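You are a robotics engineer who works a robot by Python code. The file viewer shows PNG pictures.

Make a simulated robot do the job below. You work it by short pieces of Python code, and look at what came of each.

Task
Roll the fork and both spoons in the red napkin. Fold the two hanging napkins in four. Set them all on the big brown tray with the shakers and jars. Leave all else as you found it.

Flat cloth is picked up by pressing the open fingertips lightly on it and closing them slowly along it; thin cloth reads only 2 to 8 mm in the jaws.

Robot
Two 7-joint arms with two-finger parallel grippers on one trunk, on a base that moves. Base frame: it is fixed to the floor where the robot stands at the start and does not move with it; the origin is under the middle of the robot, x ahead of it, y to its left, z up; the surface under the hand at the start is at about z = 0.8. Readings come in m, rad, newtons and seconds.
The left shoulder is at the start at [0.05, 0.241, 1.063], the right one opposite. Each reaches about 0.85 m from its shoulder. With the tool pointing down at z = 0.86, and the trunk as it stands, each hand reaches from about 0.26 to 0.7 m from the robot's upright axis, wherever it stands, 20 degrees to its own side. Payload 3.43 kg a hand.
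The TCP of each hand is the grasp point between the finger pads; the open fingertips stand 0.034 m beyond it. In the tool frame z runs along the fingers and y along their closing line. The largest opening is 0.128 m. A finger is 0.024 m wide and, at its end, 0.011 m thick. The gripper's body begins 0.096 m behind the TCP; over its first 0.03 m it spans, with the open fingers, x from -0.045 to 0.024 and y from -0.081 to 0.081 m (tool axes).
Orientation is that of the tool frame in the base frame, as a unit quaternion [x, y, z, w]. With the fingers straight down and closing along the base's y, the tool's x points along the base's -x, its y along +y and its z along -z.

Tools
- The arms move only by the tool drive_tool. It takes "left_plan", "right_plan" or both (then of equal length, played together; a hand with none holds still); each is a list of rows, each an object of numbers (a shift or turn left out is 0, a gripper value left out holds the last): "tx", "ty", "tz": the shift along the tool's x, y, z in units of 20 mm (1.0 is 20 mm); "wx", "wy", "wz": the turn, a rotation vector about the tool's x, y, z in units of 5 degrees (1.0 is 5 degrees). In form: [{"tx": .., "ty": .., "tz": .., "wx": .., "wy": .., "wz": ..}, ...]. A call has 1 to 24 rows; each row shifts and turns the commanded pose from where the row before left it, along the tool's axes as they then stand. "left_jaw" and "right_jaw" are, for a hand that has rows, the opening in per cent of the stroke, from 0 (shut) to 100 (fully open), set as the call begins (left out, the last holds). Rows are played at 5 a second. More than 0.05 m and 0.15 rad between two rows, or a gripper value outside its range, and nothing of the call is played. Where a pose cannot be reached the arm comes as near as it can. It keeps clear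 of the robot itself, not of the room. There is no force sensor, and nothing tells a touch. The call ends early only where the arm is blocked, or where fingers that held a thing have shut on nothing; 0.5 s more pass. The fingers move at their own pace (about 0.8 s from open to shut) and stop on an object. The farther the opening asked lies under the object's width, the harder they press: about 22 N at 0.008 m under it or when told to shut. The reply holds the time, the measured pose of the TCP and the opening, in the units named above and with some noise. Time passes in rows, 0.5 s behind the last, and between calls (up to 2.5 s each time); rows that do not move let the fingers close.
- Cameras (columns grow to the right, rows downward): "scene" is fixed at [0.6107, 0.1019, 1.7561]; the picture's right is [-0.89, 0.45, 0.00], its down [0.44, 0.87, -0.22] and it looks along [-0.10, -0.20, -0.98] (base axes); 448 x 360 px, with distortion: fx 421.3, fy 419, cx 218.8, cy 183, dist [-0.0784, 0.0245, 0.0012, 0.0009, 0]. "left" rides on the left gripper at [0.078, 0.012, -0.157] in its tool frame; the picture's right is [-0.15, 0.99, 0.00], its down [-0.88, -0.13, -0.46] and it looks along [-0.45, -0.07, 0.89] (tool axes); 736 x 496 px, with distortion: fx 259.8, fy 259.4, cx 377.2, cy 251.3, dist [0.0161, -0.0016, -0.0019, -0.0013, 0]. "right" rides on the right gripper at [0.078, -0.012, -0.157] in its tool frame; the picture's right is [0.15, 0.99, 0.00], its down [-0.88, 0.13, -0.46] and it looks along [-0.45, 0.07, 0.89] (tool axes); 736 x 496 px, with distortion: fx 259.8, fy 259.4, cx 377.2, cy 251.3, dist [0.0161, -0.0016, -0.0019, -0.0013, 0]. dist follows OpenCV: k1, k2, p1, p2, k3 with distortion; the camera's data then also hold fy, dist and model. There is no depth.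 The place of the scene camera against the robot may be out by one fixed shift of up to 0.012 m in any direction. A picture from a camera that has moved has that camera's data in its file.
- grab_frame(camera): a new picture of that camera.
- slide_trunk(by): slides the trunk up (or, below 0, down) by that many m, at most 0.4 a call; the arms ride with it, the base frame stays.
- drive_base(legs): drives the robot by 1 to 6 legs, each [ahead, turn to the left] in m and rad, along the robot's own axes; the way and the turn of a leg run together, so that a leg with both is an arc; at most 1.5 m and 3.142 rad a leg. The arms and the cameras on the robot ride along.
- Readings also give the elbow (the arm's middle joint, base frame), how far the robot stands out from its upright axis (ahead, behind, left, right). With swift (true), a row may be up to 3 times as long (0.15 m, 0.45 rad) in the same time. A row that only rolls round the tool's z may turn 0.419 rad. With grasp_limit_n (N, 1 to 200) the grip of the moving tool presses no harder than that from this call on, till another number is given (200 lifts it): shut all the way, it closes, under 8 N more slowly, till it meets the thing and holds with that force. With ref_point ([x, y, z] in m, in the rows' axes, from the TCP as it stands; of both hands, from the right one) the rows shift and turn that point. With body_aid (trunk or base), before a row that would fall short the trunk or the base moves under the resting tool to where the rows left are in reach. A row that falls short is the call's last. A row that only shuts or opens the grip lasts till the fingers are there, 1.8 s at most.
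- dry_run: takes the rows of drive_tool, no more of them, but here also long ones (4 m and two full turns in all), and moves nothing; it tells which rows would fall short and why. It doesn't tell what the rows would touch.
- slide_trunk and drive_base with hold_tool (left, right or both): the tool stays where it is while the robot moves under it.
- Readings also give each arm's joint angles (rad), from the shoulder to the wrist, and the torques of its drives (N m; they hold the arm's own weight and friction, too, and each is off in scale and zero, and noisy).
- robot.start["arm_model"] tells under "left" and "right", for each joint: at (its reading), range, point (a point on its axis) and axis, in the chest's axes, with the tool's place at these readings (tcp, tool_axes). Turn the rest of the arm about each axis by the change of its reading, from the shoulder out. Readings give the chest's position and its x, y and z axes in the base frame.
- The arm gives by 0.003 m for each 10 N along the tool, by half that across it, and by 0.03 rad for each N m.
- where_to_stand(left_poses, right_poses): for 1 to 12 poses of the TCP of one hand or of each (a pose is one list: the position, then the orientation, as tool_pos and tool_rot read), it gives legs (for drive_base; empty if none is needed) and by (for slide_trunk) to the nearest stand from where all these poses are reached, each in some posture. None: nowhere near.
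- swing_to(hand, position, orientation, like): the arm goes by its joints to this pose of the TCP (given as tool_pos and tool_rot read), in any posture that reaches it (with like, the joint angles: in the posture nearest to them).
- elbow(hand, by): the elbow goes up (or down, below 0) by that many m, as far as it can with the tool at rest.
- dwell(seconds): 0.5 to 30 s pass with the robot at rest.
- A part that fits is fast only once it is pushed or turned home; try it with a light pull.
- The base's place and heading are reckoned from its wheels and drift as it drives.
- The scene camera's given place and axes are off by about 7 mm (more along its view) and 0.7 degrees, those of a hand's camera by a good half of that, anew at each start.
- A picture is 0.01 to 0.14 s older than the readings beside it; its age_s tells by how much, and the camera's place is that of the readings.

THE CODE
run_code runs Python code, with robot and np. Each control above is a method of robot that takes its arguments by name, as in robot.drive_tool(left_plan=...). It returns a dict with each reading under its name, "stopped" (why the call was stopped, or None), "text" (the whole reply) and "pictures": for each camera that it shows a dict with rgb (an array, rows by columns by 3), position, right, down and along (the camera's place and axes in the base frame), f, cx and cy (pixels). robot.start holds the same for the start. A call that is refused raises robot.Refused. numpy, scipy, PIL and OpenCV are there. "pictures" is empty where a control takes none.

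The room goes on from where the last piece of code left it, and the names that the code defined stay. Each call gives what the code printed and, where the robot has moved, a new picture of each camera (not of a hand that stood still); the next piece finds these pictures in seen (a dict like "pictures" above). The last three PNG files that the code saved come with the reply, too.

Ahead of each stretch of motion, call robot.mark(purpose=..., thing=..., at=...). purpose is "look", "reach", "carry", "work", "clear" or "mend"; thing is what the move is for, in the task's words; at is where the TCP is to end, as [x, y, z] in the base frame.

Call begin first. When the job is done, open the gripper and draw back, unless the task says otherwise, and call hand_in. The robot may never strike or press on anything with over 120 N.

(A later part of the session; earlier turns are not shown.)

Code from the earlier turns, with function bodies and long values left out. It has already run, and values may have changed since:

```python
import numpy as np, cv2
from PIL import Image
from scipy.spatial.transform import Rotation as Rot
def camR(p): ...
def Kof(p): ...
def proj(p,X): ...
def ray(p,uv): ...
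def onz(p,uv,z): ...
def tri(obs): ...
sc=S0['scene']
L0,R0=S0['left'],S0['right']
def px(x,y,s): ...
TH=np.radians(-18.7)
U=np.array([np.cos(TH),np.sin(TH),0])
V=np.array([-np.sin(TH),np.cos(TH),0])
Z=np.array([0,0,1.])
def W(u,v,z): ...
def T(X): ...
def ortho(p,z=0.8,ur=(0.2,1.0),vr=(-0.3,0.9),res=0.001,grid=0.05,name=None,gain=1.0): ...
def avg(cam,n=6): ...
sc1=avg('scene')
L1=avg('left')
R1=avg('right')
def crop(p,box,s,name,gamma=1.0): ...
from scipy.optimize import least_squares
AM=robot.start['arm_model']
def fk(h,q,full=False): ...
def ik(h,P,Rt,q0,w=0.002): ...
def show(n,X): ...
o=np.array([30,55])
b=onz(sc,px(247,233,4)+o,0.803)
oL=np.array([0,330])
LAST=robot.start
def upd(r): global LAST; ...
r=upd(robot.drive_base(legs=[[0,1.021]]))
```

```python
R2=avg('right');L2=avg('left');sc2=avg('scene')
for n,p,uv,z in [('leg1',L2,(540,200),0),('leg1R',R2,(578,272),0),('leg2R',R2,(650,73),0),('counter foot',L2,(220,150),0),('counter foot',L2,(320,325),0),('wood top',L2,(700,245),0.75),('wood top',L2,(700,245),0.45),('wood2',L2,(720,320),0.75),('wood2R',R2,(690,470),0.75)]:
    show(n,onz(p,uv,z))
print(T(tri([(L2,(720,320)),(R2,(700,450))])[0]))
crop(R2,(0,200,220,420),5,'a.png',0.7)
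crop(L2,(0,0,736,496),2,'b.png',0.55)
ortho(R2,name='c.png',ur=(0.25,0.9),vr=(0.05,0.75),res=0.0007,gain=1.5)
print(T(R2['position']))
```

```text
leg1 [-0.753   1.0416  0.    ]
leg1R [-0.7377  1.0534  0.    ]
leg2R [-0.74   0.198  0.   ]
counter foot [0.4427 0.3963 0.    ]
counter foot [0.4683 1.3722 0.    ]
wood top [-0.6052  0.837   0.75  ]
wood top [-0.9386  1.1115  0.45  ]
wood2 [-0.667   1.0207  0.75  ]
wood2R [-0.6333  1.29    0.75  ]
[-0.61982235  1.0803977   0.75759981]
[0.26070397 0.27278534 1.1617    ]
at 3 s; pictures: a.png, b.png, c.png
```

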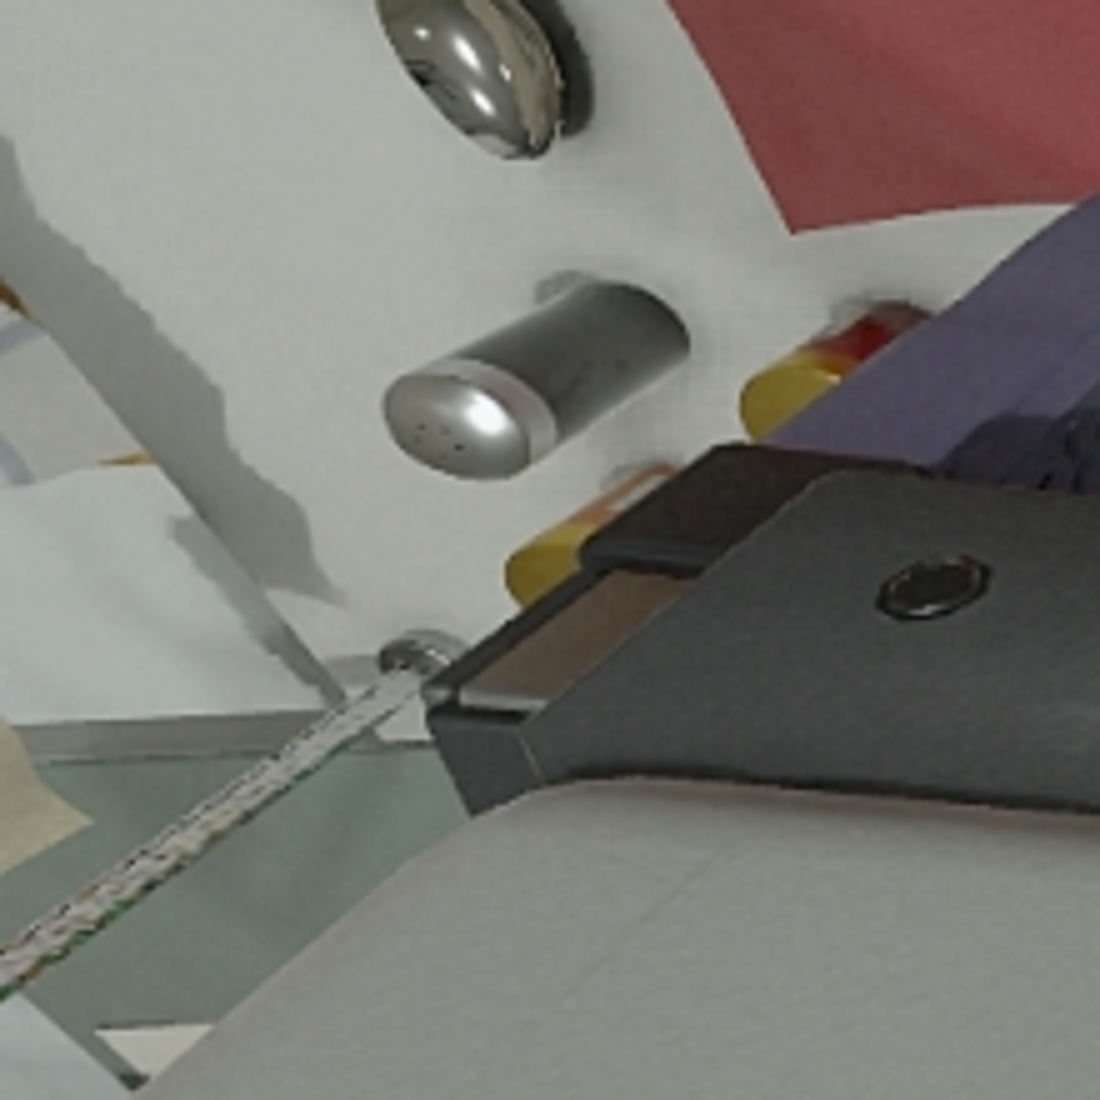

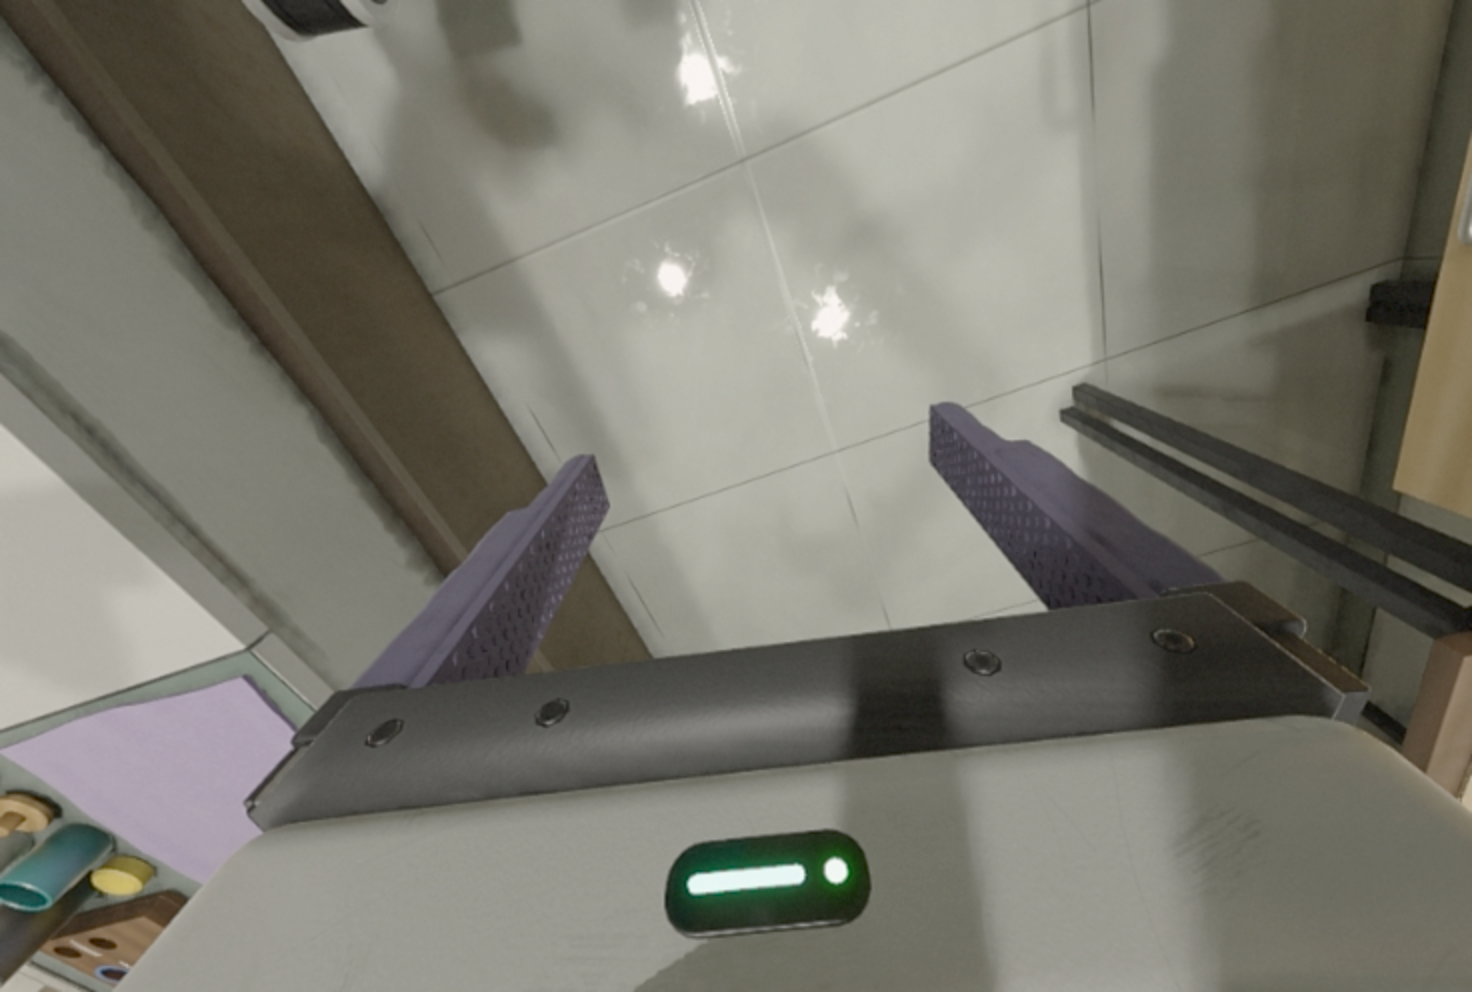

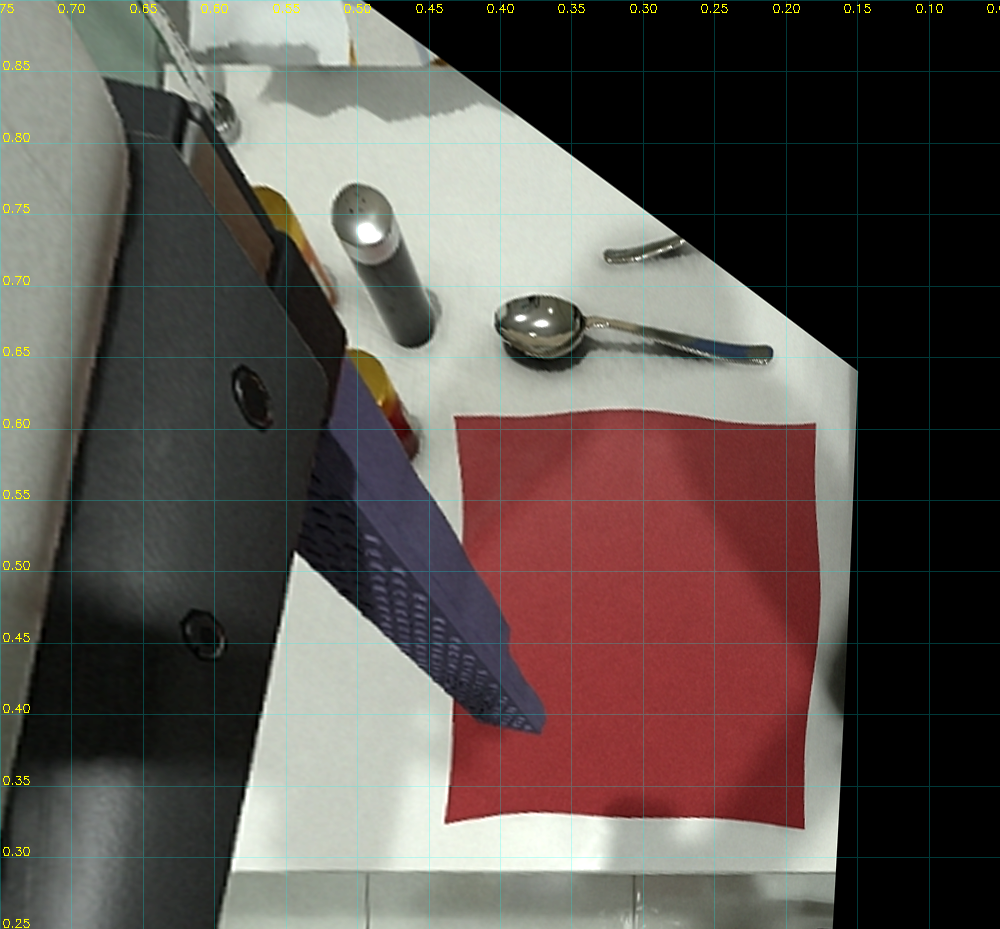

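```python
r=upd(robot.drive_base(legs=[[0.228,0],[0,-1.355]]))
print(r['text'])
x,y,hd=r['robot x, y, heading'];print(T([x,y,0]),np.degrees(hd-TH))
R3=avg('right');L3=avg('left');sc3=avg('scene')
ortho(L3,name='a.png',ur=(0.25,0.95),vr=(0.05,0.85),res=0.0007,gain=1.5)
ortho(R3,name='b.png',ur=(0.25,0.95),vr=(-0.25,0.55),res=0.0007,gain=1.3)
```

```text
time_s: 8.2
left_tool_pos: [0.6994, 0.3031, 0.965]
left_tool_rot: [0.147, 0.989, -0.001, 0.0]
left_width: 0.128
left_joint angles: [1.958, 0.735, -1.738, 1.375, -1.307, 1.719, -2.503]
left_joint torques: [8.59, -2.32, 7.75, -2.37, 0.14, -0.09, 0.01]
left_elbow: [0.508, 0.53, 1.151]
right_tool_pos: [0.44, -0.1035, 1.0046]
right_tool_rot: [0.15, 0.989, -0.002, 0.002]
right_width: 0.128
right_joint angles: [2.147, 0.784, -1.698, 1.876, -1.103, 1.717, -2.035]
right_joint torques: [9.59, -2.1, 4.98, -2.93, -0.02, 0.18, 0.02]
right_elbow: [0.221, -0.303, 1.188]
trunk travel left (down, up): [-0.234, 0.167]
robot x, y, heading: [0.1156, 0.1952, -0.299]
stands out: [0.57, 0.28, 0.5, 0.51]
chest position: [0.116, 0.1958, 1.0627]
chest axes: [[0.9559, -0.2938, 0.0], [0.2938, 0.9559, -0.0002], [0.0001, 0.0002, 1.0]]
[0.04691385 0.22195831 0.        ] 1.5685619255883871
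at 8 s; pictures: scene, right, left, a.png, b.png
```

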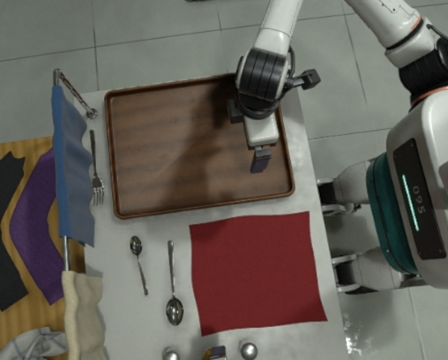

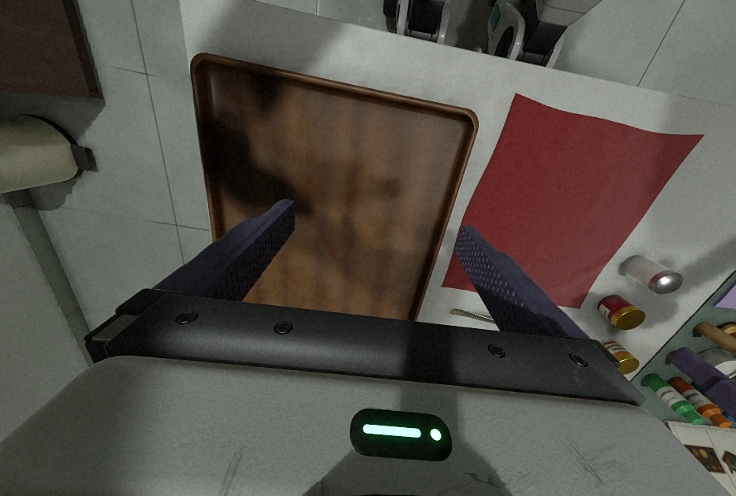

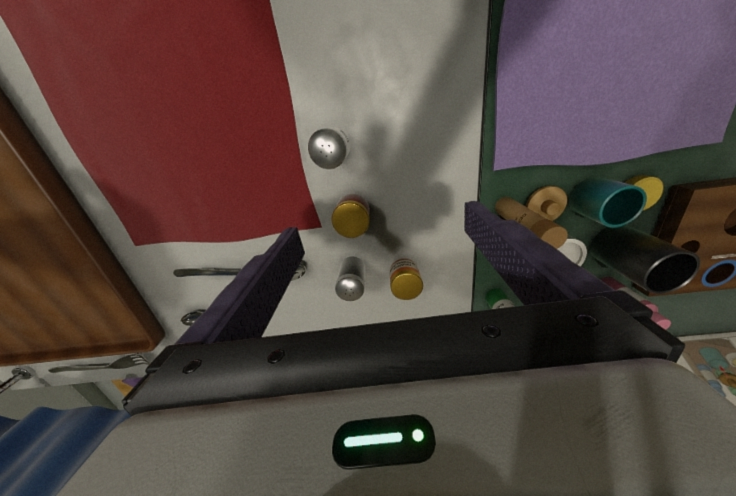

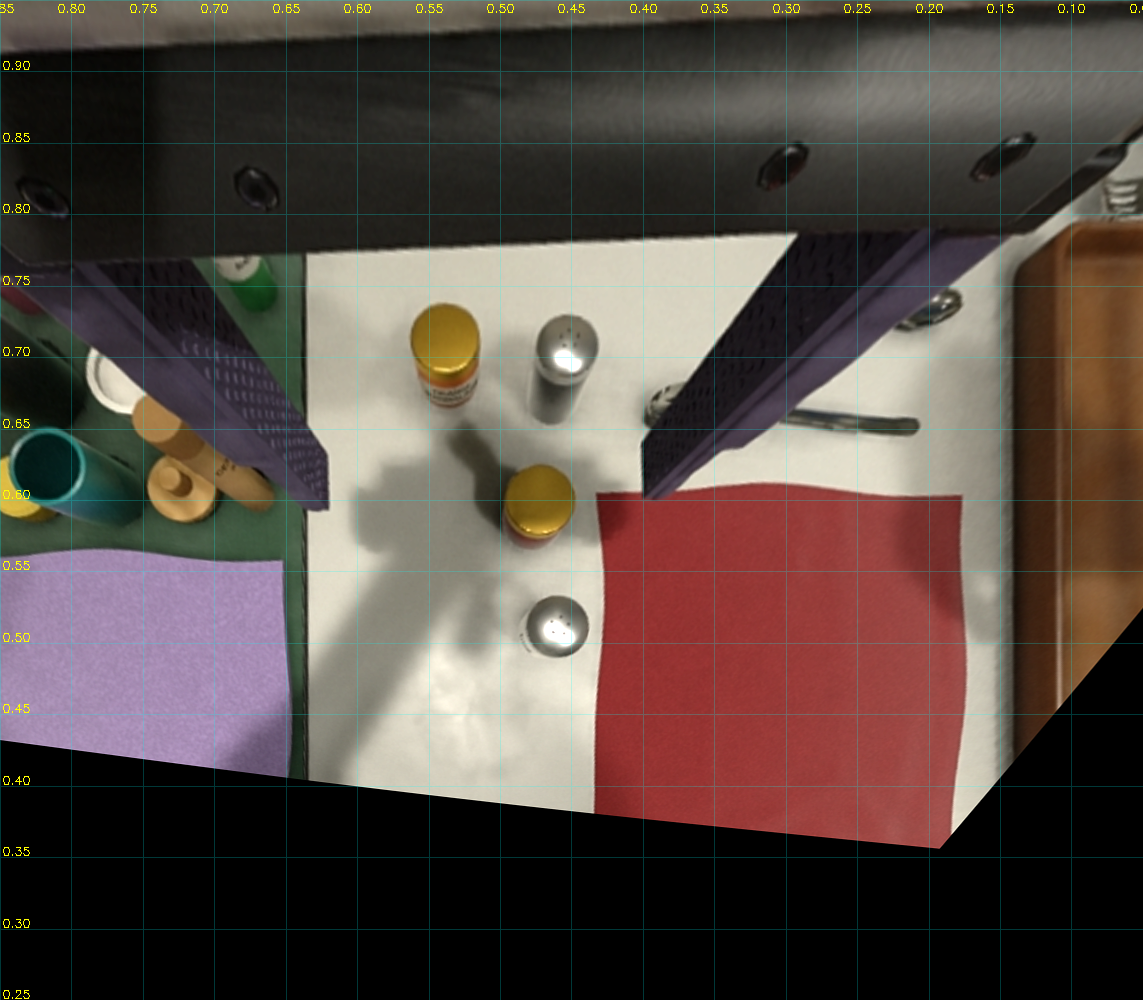

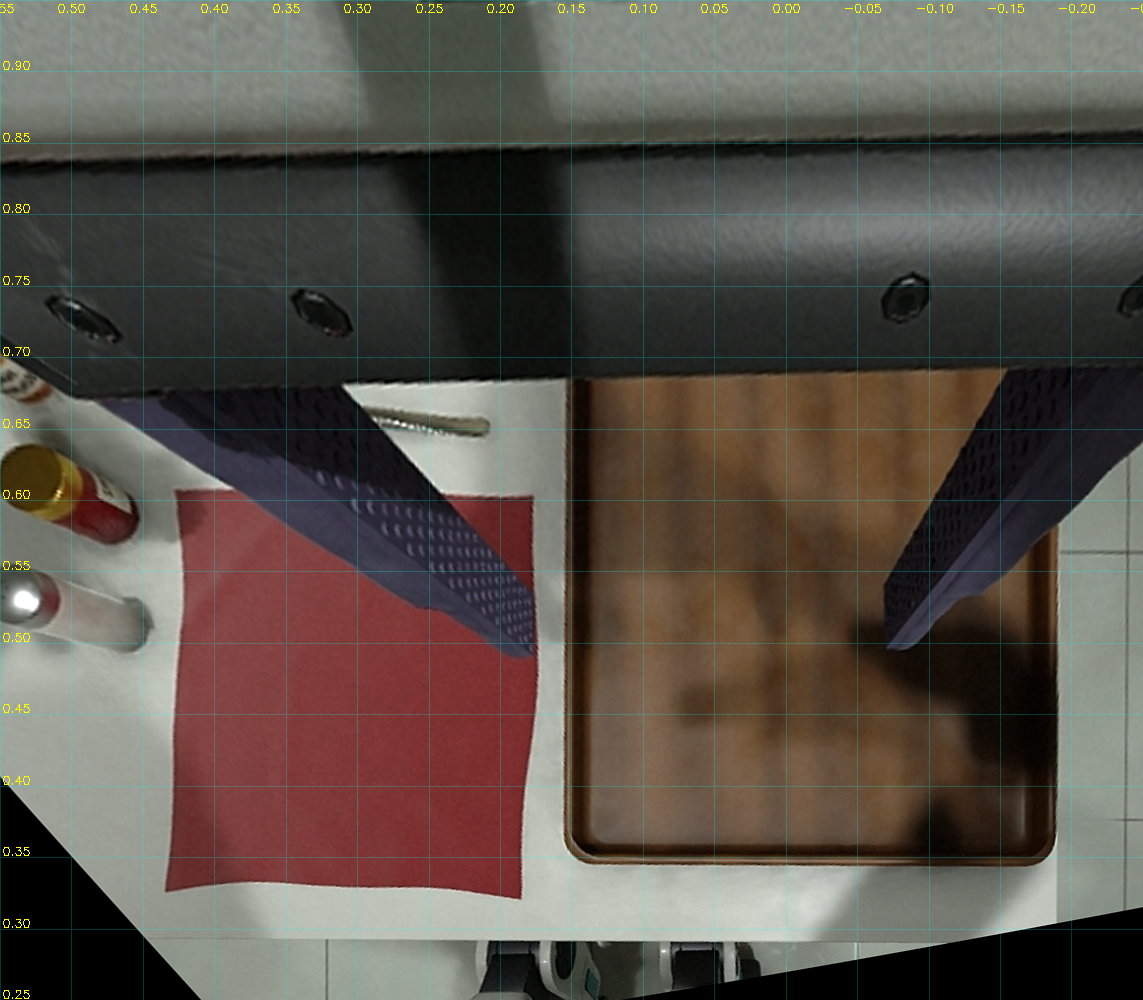

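```python
def pose(h,r=None):
    r=r or LAST
    return np.array(r[h+'_tool_pos'],float),Rot.from_quat(r[h+'_tool_rot']).as_matrix()
def mark_pts(p,X,box,s,gamma=0.6):
    a=(255*(p['rgb']/255.)**gamma).astype(np.uint8)
    im=Image.fromarray(a).crop(box); im=np.array(im.resize((im.width*s,im.height*s),Image.BICUBIC))
    for uv in proj(p,np.array(X)):
        q=(uv-np.array(box[:2])+0.5)*s-0.5
        cv2.circle(im,(int(round(q[0])),int(round(q[1]))),3,(255,255,0),-1)
    return im
ims=[]
for h,p in (('left',L3),('right',R3)):
    P,R=pose(h)
    X=[P+R@np.array([x,y,0.034]) for x in(-0.012,0.012) for y in(-0.075,-0.064,0.064,0.075)]
    print(h,np.round(proj(p,np.array(X)),1).tolist())
    ims.append(mark_pts(p,X,(255,185,515,285),5))
Image.fromarray(np.vstack(ims)).save('a.png')
def redcorners(p):
    a=p['rgb'].astype(float); m=(a[...,0]-a[...,1])/(a[...,0]+a[...,1]+10)
    return m
# tiles round the napkin corners in every view
C=[W(0.321,0.186,.801),W(0.324,0.437,.801),W(0.607,0.431,.801),W(0.603,0.178,.801)]
views=dict(L1=L1,R1=R1,R2=R2,L3=L3,R3=R3,sc=sc3)
rows=[]
for c in C:
    row=[]
    for n,p in views.items():
        uv=proj(p,c); x,y=np.round(uv).astype(int)
        t=mark_pts(p,[c],(x-12,y-12,x+12,y+12),9,0.7) if 0<x<736 and 0<y<496 else np.zeros((216,216,3),np.uint8)
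        cv2.putText(t,'%s %d,%d'%(n,x-12,y-12),(3,14),0,0.5,(0,255,255),1);row.append(t)
    rows.append(np.hstack(row))
Image.fromarray(np.vstack(rows)).save('b.png')
```

```text
left [[288.6, 256.7], [301.5, 255.0], [457.6, 233.9], [471.6, 232.0], [279.3, 230.2], [292.9, 228.3], [457.4, 204.9], [472.2, 202.8]]
right [[281.2, 230.9], [295.4, 232.7], [451.6, 253.2], [464.5, 254.8], [280.4, 201.5], [295.3, 203.6], [460.0, 226.4], [473.5, 228.2]]
at 8 s; pictures: a.png, b.png
```

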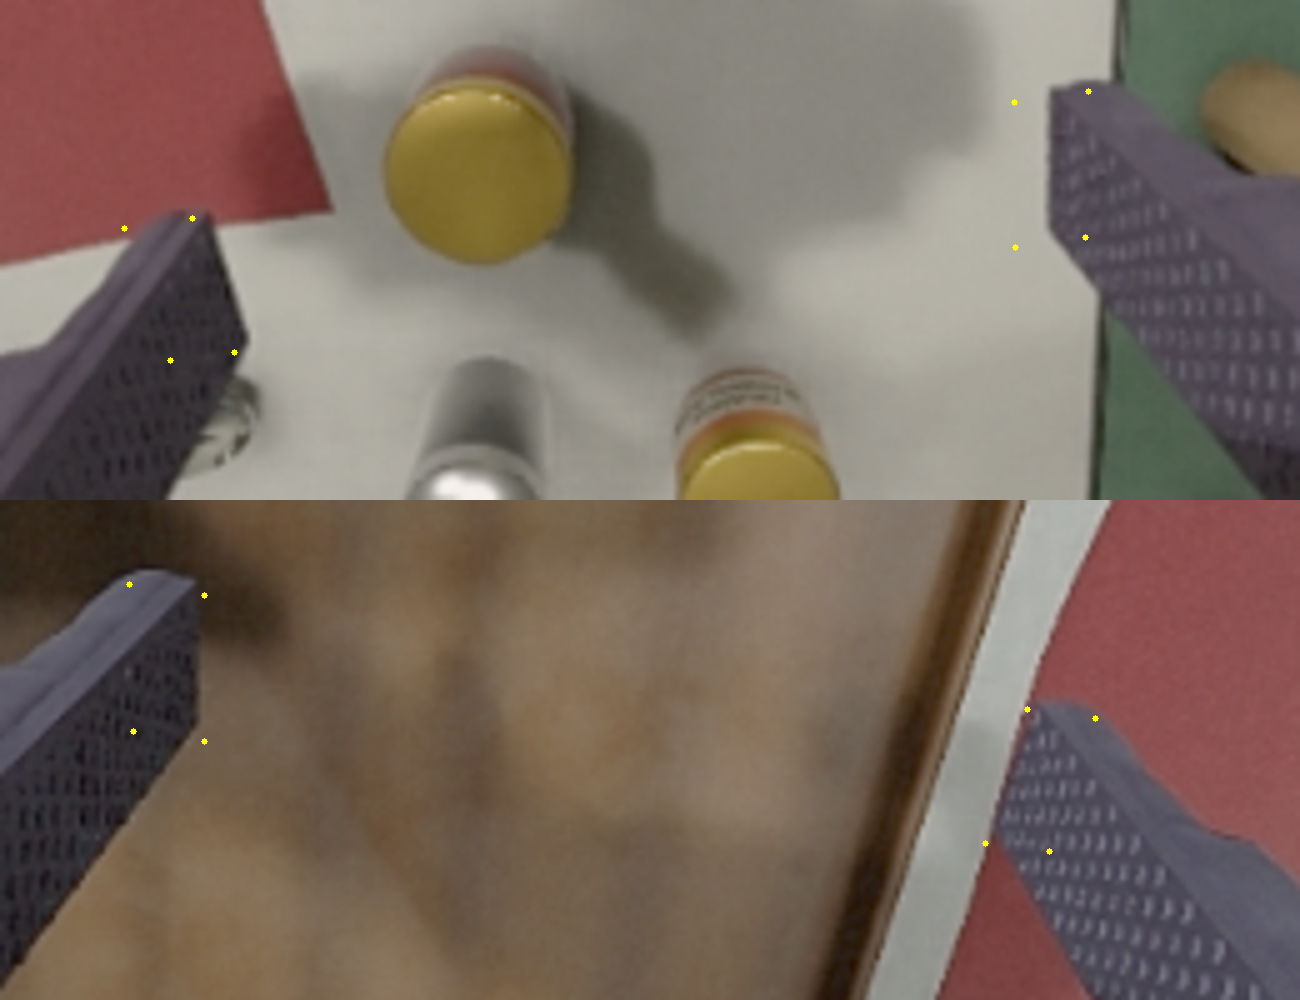

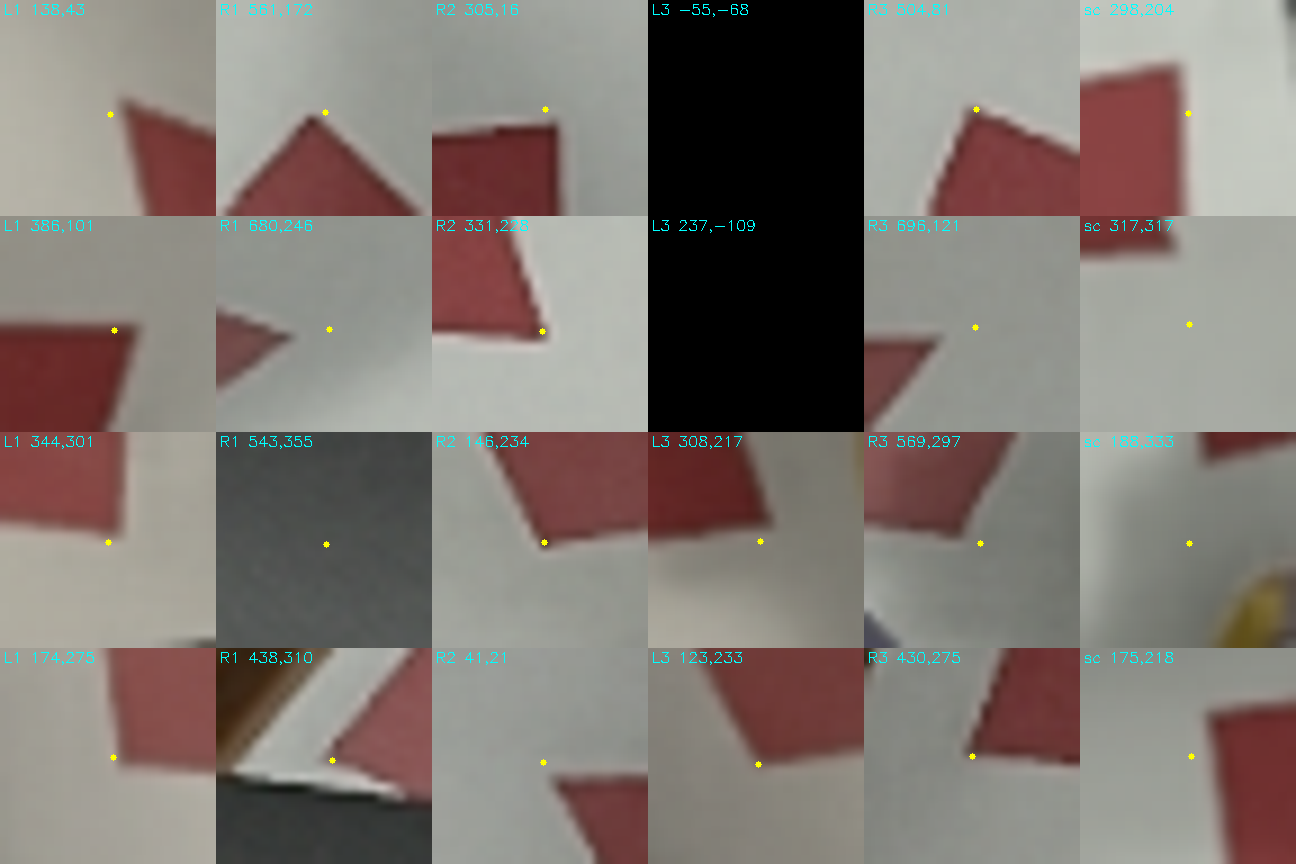

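```python
def tp(o,q,s=9): return np.array(o)+(np.array(q)+0.5)/s-0.5
VIEW={'L1':(L1,'left',0),'R1':(R1,'right',0),'R2':(R2,'right',1),'L2':(L2,'left',1),'L3':(L3,'left',2),'R3':(R3,'right',2),'sc':(sc3,'scene',0)}
OBS=[('c0','L1',tp((138,43),(119,97))),('c0','R1',tp((561,172),(97,113))),('c0','R2',tp((305,16),(127,122))),('c0','R3',tp((504,81),(109,105))),('c0','sc',tp((298,204),(101,63))),
('c1','L1',tp((386,101),(139,108))),('c1','R1',tp((680,246),(79,121))),('c1','R2',tp((331,228),(116,125))),('c1','R3',tp((696,121),(80,122))),('c1','sc',tp((317,317),(99,36))),
('c2','L1',tp((344,301),(123,105))),('c2','R2',tp((146,234),(109,118))),('c2','L3',tp((308,217),(127,95))),('c2','R3',tp((569,297),(97,106))),('c2','sc',tp((188,333),(123,32))),
('c3','L1',tp((174,275),(119,117))),('c3','R1',tp((438,310),(109,112))),('c3','R2',tp((41,21),(117,129))),('c3','L3',tp((123,233),(110,119))),('c3','R3',tp((430,275),(103,107))),('c3','sc',tp((175,218),(127,63)))]
FT={'left':[((1,-1),(211,213)),((-1,-1),(249,342)),((1,1),(1050,88)),((-1,1),(1049,224))],'right':[((1,-1),(196,80)),((-1,-1),(199,222)),((1,1),(1029,204)),((-1,1),(998,332))]}
FTV={'left':(L3,pose('left')),'right':(R3,pose('right'))}
CAL={c:np.zeros(6) for c in('left','right','scene')}
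def corr(p,d,odo=None):
    q=dict(p);R=camR(p); q['position']=p['position']+d[:3]@R
    Rn=Rot.from_rotvec(d[3:]).as_matrix().T@R
    if odo is not None:
        Rz=Rot.from_rotvec([0,0,odo[2]]).as_matrix();q['position']=Rz@q['position']+[odo[0],odo[1],0];Rn=Rn@Rz.T
    q['right'],q['down'],q['along']=Rn;return q
def BA(ref=2,verbose=True,flat=('c0','c1','c2','c3'),zfix=None):
    names=sorted({o[0] for o in OBS}); st=sorted({v[2] for v in VIEW.values()}-{ref})
    X0=[tri([(VIEW[v][0],uv) for n,v,uv in OBS if n==k])[0] for k in names]
    def un(x):
        cal={c:x[6*i:6*i+6] for i,c in enumerate(('left','right','scene'))}
        od={s:x[20+3*i:23+3*i] for i,s in enumerate(st)};od[ref]=np.zeros(3)
        return cal,x[18],x[19],od,dict(zip(names,x[20+3*len(st):].reshape(-1,3)))
    def f(x):
        cal,fw,zt,od,X=un(x);r=[]
        PV={k:corr(p,cal[c],None if c=='scene' else od[s]) for k,(p,c,s) in VIEW.items()}
        for n,v,uv in OBS: r+=list((proj(PV[v],X[n])-uv)/0.5)
        for h in FT:
            p,(P,R)=FTV[h];q=corr(p,cal[h])
            for (a,b),uv in FT[h]: r+=list((proj(q,P+R@np.array([a*fw,b*0.064,0.034]))-tp((255,185),uv,5))/0.8)
        for c in cal: r+=list(cal[c][:3]/(0.008 if c=='scene' else 0.003))+list(cal[c][3:]/(0.009 if c=='scene' else 0.005))
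        for s in st: r+=list(od[s]/[0.003,0.003,0.005])
        for k in flat: r.append((X[k][2]-zt)/0.0004)
        if zfix: r.append((zt-zfix)/0.0005)
        r.append((fw-0.0115)/0.001)
        return np.array(r)
    x0=np.r_[np.zeros(18),0.0115,0.801,np.zeros(3*len(st)),np.ravel(X0)]
    s=least_squares(f,x0,x_scale=0.001);cal,fw,zt,od,X=un(s.x)
    cov=np.linalg.inv(s.jac.T@s.jac)
    if verbose:
        print('rms',np.sqrt(np.mean(s.fun[:2*len(OBS)]**2))*0.5,'max',np.abs(s.fun).max(),'ztop',zt,'+-',cov[19,19]**.5,'fw',fw)
        for c in cal: print(c,np.round(cal[c],4))
        print({k:np.round(v,4) for k,v in od.items()})
        for k in X: print(k,np.round(T(X[k]),4))
    CAL.update(cal);return od,X
OD,XP=BA()
def cp(k): p,c,s=VIEW[k];return corr(p,CAL[c],None if c=='scene' else OD[s])
crop(L3,(0,330,180,450),8,'a.png',0.65)
ortho(cp('sc'),name='b.png',ur=(0.58,0.92),vr=(-0.2,0.46),res=0.0005,gain=1.3)
```

```text
rms 0.1654889959418706 max 1.7660626298898834 ztop 0.7993170481692848 +- 0.001006337119795237 fw 0.011182040113736393
left [-0.005   0.0019  0.0043  0.0015  0.0044  0.006 ]
right [-0.0017  0.0023  0.0033  0.0036  0.0075 -0.0016]
scene [-0.0014  0.0043 -0.0141 -0.0078 -0.0011  0.0031]
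{0: array([-0.0004, -0.001 ,  0.0018]), 1: array([ 0.0005, -0.0025, -0.0048]), 2: array([0., 0., 0.])}
c0 [0.3219 0.1863 0.7992]
c1 [0.3257 0.4371 0.7993]
c2 [0.6074 0.4301 0.7992]
c3 [0.6035 0.1787 0.7995]
at 8 s; pictures: a.png, b.png
```

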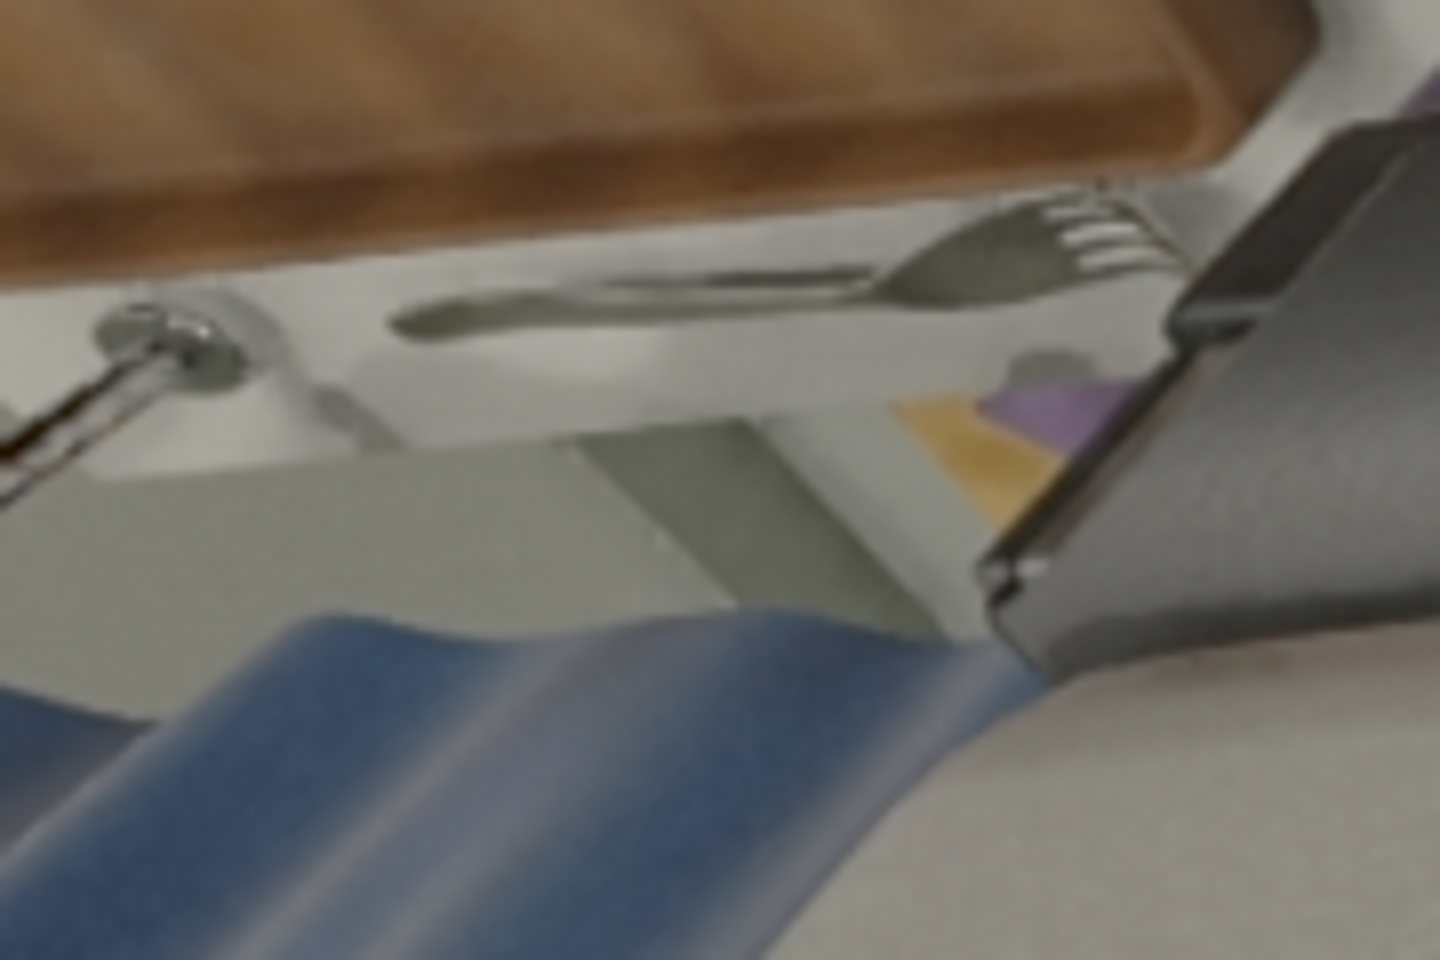

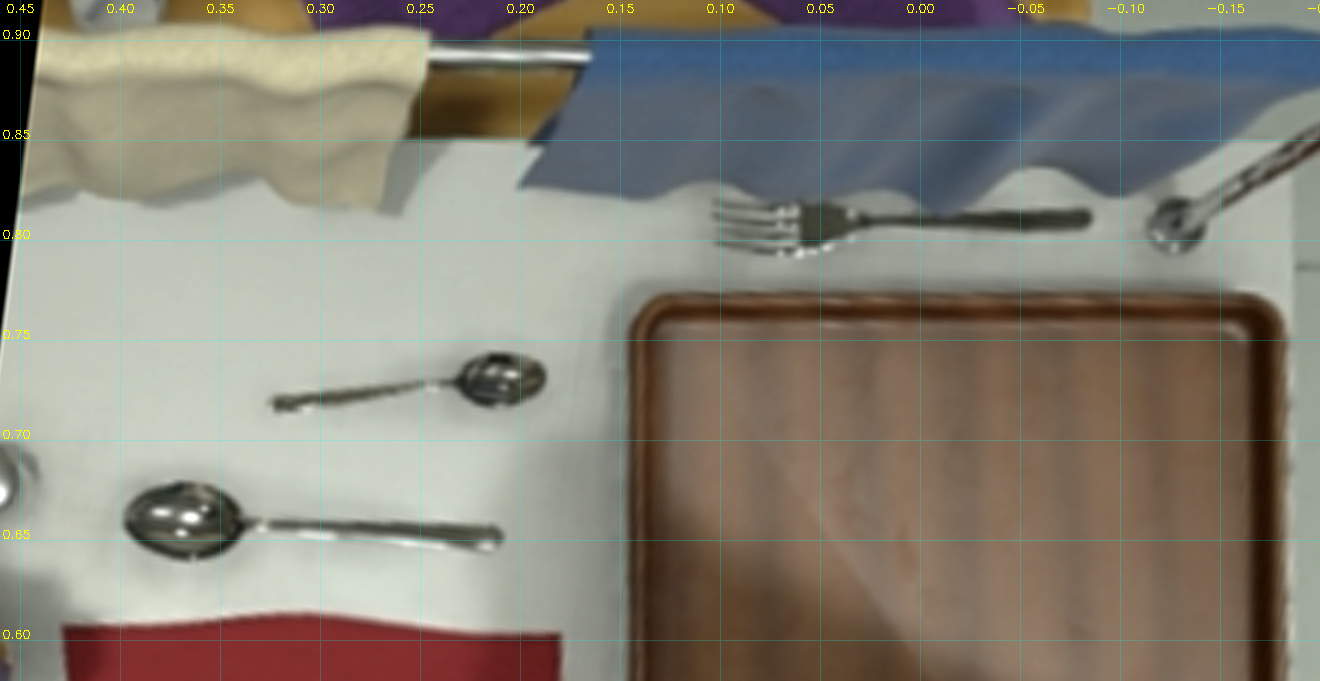

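```python
RT=np.array([U,V,Z]).T   # table -> base
def ori(cam,tu=0,tv=0):
    """fingers down, camera side at angle cam (table frame); fingers tilted to +u by tu and to +v by tv (deg)"""
    c=np.radians(cam);x=np.array([np.cos(c),np.sin(c),0]);z=np.array([0,0,-1.]);R=np.array([x,np.cross(z,x),z]).T
    return RT@Rot.from_rotvec([0,-np.radians(tu),0]).as_matrix()@Rot.from_rotvec([np.radians(tv),0,0]).as_matrix()@R
TIP=0.034
def st(u,v,z,cam,tu=0,tv=0): return np.array([u,v,z,cam,tu,tv],float)   # state of the fingertip centre
def s2p(s):
    R=ori(*s[3:]);return W(*s[:3])-TIP*R[:,2],R
def p2s(P,R,camref=0):
    Rt=RT.T@R; z=Rt[:,2]; tv=np.degrees(np.arcsin(z[1])); tu=np.degrees(np.arctan2(z[0],-z[2]))
    R0=Rot.from_rotvec([np.radians(tv),0,0]).as_matrix().T@Rot.from_rotvec([0,-np.radians(tu),0]).as_matrix().T@Rt
    cam=np.degrees(np.arctan2(R0[1,0],R0[0,0]));cam=camref+(cam-camref+180)%360-180
    return np.r_[T(P+TIP*R[:,2]),cam,tu,tv]
CUR={h:p2s(*pose(h),180) for h in('left','right')}
def meas(h): return p2s(*pose(h),CUR[h][3])
def rows_of(h,states,start=None):
    P,R=s2p(CUR[h] if start is None else start);out=[]
    for s in states:
        P2,R2_=s2p(s);t=R.T@(P2-P)/0.02;w=np.degrees(Rot.from_matrix(R.T@R2_).as_rotvec())/5
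        out.append(dict(zip(('tx','ty','tz','wx','wy','wz'),[float(a) for a in np.r_[t,w]])));P,R=P2,R2_
    return out
def lin(a,b,n,ease=False):
    t=np.arange(1,n+1)/n
    if ease: t=0.5*t+0.5*(3*t*t-2*t**3)
    return [a+(b-a)*k for k in t]
def spline(pts,n,w=None):
    from scipy.interpolate import PchipInterpolator
    pts=np.array(pts)
    if w is None: w=np.linalg.norm(np.diff(pts*[1,1,1,.005,.005,.005],axis=0),axis=1)
    t=np.r_[0,np.cumsum(w)];return list(PchipInterpolator(t/t[-1],pts)(np.arange(1,n+1)/n))
def chk(rows):
    for r in rows:
        a=np.linalg.norm([r['tx'],r['ty'],r['tz']])*0.02;b=np.radians(5*np.linalg.norm([r['wx'],r['wy'],r['wz']]))
        assert a<=0.05 and b<=0.15,(a,b)
def rep():
    for h in('left','right'):
        m=meas(h);print(h,'at',np.round(m[:3],4),np.round(m[3:],1),'err mm',np.round((m-CUR[h])[:3]*1000,1),np.round((m-CUR[h])[3:],1),'w',LAST[h+'_width'],'q',LAST[h+'_joint angles'])
def go(left=None,right=None,lj=None,rj=None,quiet=False,**kw):
    """states lists; jaws in mm"""
    n=max(len(x) for x in(left,right) if x is not None);S={}
    for h,x in(('left',left),('right',right)):
        if x is not None: S[h]=list(x)+[x[-1]]*(n-len(x));chk(rows_of(h,S[h]))
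    k=int(np.ceil(n/24));cuts=np.linspace(0,n,k+1).round().astype(int)
    for a,b in zip(cuts[:-1],cuts[1:]):
        args=dict(kw)
        for h,j in(('left',lj),('right',rj)):
            if h in S:
                args[h+'_plan']=rows_of(h,S[h][a:b])
                if j is not None: args[h+'_jaw']=float(np.clip(j/1.28,0,100))
        r=upd(robot.drive_tool(**args))
        if r['stopped']:
            for h in S: CUR[h]=meas(h)
            print(r['text']);rep();raise RuntimeError('stopped')
        for h in S: CUR[h]=S[h][b-1].copy()
    if not quiet: rep()
    return r
def dry(left=None,right=None):
    args={}
    for h,x in(('left',left),('right',right)):
        if x is not None: args[h+'_plan']=rows_of(h,x)
    print(robot.dry_run(**args)['text'])
def mk(purpose,thing,s): robot.mark(purpose=purpose,thing=thing,at=[float(x) for x in s2p(s)[0]])
def cam(c,n=4): return corr(avg(c,n),CAL[c])
def chest():
    return np.array(LAST['chest position']),np.array(LAST['chest axes']).T
def ikpath(h,states,q=None,shift=(0,0,0),pr=True):
    c,Rc=chest();c=c+W(*shift);q=np.array(LAST[h+'_joint angles']) if q is None else q
    for s in states:
        P,R=s2p(s);q,e1,e2=ik(h,Rc.T@(P-c),Rc.T@R,q)
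        if pr: print(np.round(s,3),np.round(q,2),round(e1,4),round(e2,3))
    return q
print(CUR)
SC=cp('sc');L3c=cp('L3');L1c=cp('L1');R2c=cp('R2');R3c=cp('R3')
def osc(x,y): return proj(SC,W(0.92-y*0.0005,0.46-x*0.0005,0.8))
def t3(n,obs): X,e=tri(obs);print(n,np.round(T(X),4),e);return T(X)
t3('fork end',[(SC,osc(1092,217)),(L3c,tp((0,330),(390,322),8))])
t3('fork neck',[(SC,osc(862,220)),(L3c,tp((0,330),(870,296),8))])
t3('post',[(SC,osc(1176,224)),(L3c,tp((0,330),(172,342),8))])
t3('blue hem',[(SC,osc(1112,196)),(L3c,tp((0,330),(320,614),8))])
t3('blue hem2',[(SC,osc(948,211)),(L3c,tp((0,330),(790,608),8))])
def oR2(x,y): return proj(R2,W(0.9-y*0.0007,0.75-x*0.0007,0.8))
t3('spoon neck',[(SC,osc(247,524)),(R2c,oR2(590,322))])
t3('spoon end',[(SC,osc(503,537)),(R2c,oR2(773,354))])
t3('tsp end',[(SC,osc(271,405)),(R2c,oR2(604,256))])
for z in(.82,.825,.83):
    show('rim sc',onz(SC,osc(900,293),z));show('rim L3',onz(L3c,tp((0,330),(700,224),8),z))
```

```text
{'left': array([ 5.65313168e-01,  5.11269236e-01,  9.31000068e-01,  1.81791497e+02,
        2.03852125e-02, -1.12779460e-01]), 'right': array([ 4.50113612e-01,  4.29233779e-02,  9.70600544e-01,  1.81451973e+02,
        2.65661905e-01, -1.85494061e-01])}
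fork end [ 0.8095 -0.0853  0.803 ] [0.0013, 0.0013]
fork neck [0.8055 0.032  0.8127] [0.0012, 0.0012]
post [ 0.8051 -0.1253  0.8069] [0.0011, 0.0011]
blue hem [ 0.8207 -0.0674  0.852 ] [0.0153, 0.0153]
blue hem2 [0.8211 0.0179 0.8538] [0.0258, 0.0258]
spoon neck [0.6567 0.3344 0.8131] [0.0016, 0.0016]
spoon end [0.6516 0.2083 0.7987] [0.0001, 0.0001]
tsp end [0.7175 0.3249 0.7997] [0.0005, 0.0005]
rim sc [0.7688 0.016  0.82  ]
rim L3 [0.7732 0.023  0.82  ]
rim sc [0.7677 0.0175 0.825 ]
rim L3 [0.7684 0.0312 0.825 ]
rim sc [0.7665 0.019  0.83  ]
rim L3 [0.7637 0.0395 0.83  ]
at 8 s; pictures: none, as the robot has not moved
```

```python
Lp=spline([CUR['left'],st(0.60,0.41,0.935,315),st(0.650,0.305,0.865,452,3,0)],38,w=[1,1])
Rp=spline([CUR['right'],st(0.59,0.025,0.93,50,6),st(0.745,0.01,0.855,-90,25)],38,w=[1,1])
chk(rows_of('left',Lp));chk(rows_of('right',Rp))
dry(left=Lp[1::2]+[st(0.655,0.305,0.80,452,3)],right=Rp[1::2]+[st(0.807,0.01,0.805,-90,25)])
ikpath('left',Lp[1::6]+[st(0.655,0.305,0.80,452,3),st(0.725,0.255,0.80,443,14,-20)])
ikpath('right',Rp[1::6]+[st(0.807,0.01,0.805,-90,25)])
```

```text
every row is in reach
[ 5.68000e-01  5.01000e-01  9.32000e-01  1.95635e+02  1.50000e-02
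 -9.50000e-02] [ 1.97  0.71 -1.75  1.36 -1.29  1.71 -2.25] 0.0 0.0
[ 5.7800e-01  4.6900e-01  9.3400e-01  2.3742e+02  4.0000e-03 -4.6000e-02] [ 1.99  0.61 -1.8   1.31 -1.24  1.67 -1.49] 0.0 0.0
[ 5.90000e-01  4.37000e-01  9.35000e-01  2.79581e+02  0.00000e+00
 -1.10000e-02] [ 2.01  0.51 -1.86  1.24 -1.19  1.64 -0.74] 0.0 0.0
[6.02000e-01 4.05000e-01 9.35000e-01 3.22115e+02 1.20000e-02 0.00000e+00] [ 2.03  0.39 -1.93  1.14 -1.12  1.6  -0.01] 0.0 0.0
[  0.616   0.372   0.923 365.029   0.535   0.   ] [ 2.03  0.27 -2.01  1.05 -1.05  1.54  0.73] 0.0 0.0
[6.32000e-01 3.39000e-01 8.97000e-01 4.08325e+02 1.62500e+00 0.00000e+00] [ 2.01  0.15 -2.1   0.96 -0.98  1.46  1.48] 0.0 0.0
[6.50e-01 3.05e-01 8.65e-01 4.52e+02 3.00e+00 0.00e+00] [ 1.95  0.02 -2.19  0.84 -0.91  1.38  2.22] 0.0 0.0
[6.55e-01 3.05e-01 8.00e-01 4.52e+02 3.00e+00 0.00e+00] [ 1.84  0.01 -2.23  0.84 -0.94  1.27  2.23] 0.0 0.0
[ 7.25e-01  2.55e-01  8.00e-01  4.43e+02  1.40e+01 -2.00e+01] [ 1.71  0.08 -2.06  0.71 -0.9   1.    1.85] 0.0 0.0
[ 4.64000e-01  4.10000e-02  9.68000e-01  1.68016e+02  3.56000e-01
 -1.56000e-01] [ 2.15  0.77 -1.74  1.83 -1.11  1.7  -1.85] 0.0 0.0
[ 5.07000e-01  3.50000e-02  9.57000e-01  1.27132e+02  1.55500e+00
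 -7.50000e-02] [ 2.16  0.72 -1.84  1.7  -1.14  1.63 -1.25] 0.0 0.0
[ 5.5200e-01  2.9000e-02  9.4300e-01  8.5402e+01  3.7590e+00 -1.8000e-02] [ 2.16  0.66 -1.94  1.58 -1.16  1.54 -0.63] 0.0 0.0
[5.9800e-01 2.4000e-02 9.2700e-01 4.2851e+01 6.5010e+00 0.0000e+00] [ 2.15  0.59 -2.03  1.45 -1.17  1.44  0.02] 0.0 0.0
[ 0.645  0.019  0.907 -0.565 10.934  0.   ] [ 2.12  0.53 -2.12  1.34 -1.18  1.31  0.7 ] 0.0 0.0
[ 6.9400e-01  1.4000e-02  8.8300e-01 -4.4857e+01  1.7324e+01  0.0000e+00] [ 2.08  0.48 -2.22  1.26 -1.2   1.13  1.44] 0.0 0.0
[ 7.45e-01  1.00e-02  8.55e-01 -9.00e+01  2.50e+01  0.00e+00] [ 2.02  0.42 -2.32  1.18 -1.23  0.91  2.23] 0.0 0.0
[ 8.07e-01  1.00e-02  8.05e-01 -9.00e+01  2.50e+01  0.00e+00] [ 1.75  0.24 -2.22  0.66 -1.14  0.94  1.96] 0.0 0.0
at 8 s; pictures: scene
```

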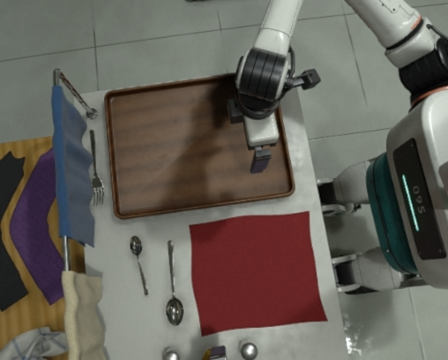

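```python
np.set_printoptions(suppress=True,linewidth=170)
mk('reach','big spoon and fork',Lp[-1])
go(left=Lp[:19],right=Rp[:19],lj=30,rj=22,quiet=True)
mid=LAST
go(left=Lp[19:],right=Rp[19:])
L4=avg('left');R4=avg('right')
crop(L4,(150,0,600,330),3,'a.png',0.7);crop(R4,(150,0,700,330),3,'b.png',0.7)
```

```text
left at [0.6494 0.3047 0.8645] [452.2   2.9   0.1] err mm [-0.6 -0.3 -0.5] [ 0.2 -0.1  0.1] w 0.0304 q [1.934, 0.03, -2.15, 0.838, -0.951, 1.396, 2.238]
right at [0.7451 0.0088 0.8548] [-90.   24.7   0. ] err mm [ 0.1 -1.2 -0.2] [-0.  -0.3  0. ] w 0.0216 q [1.957, 0.468, -2.175, 1.171, -1.353, 0.991, 2.25]
at 17 s; pictures: scene, right, left, a.png, b.png
```

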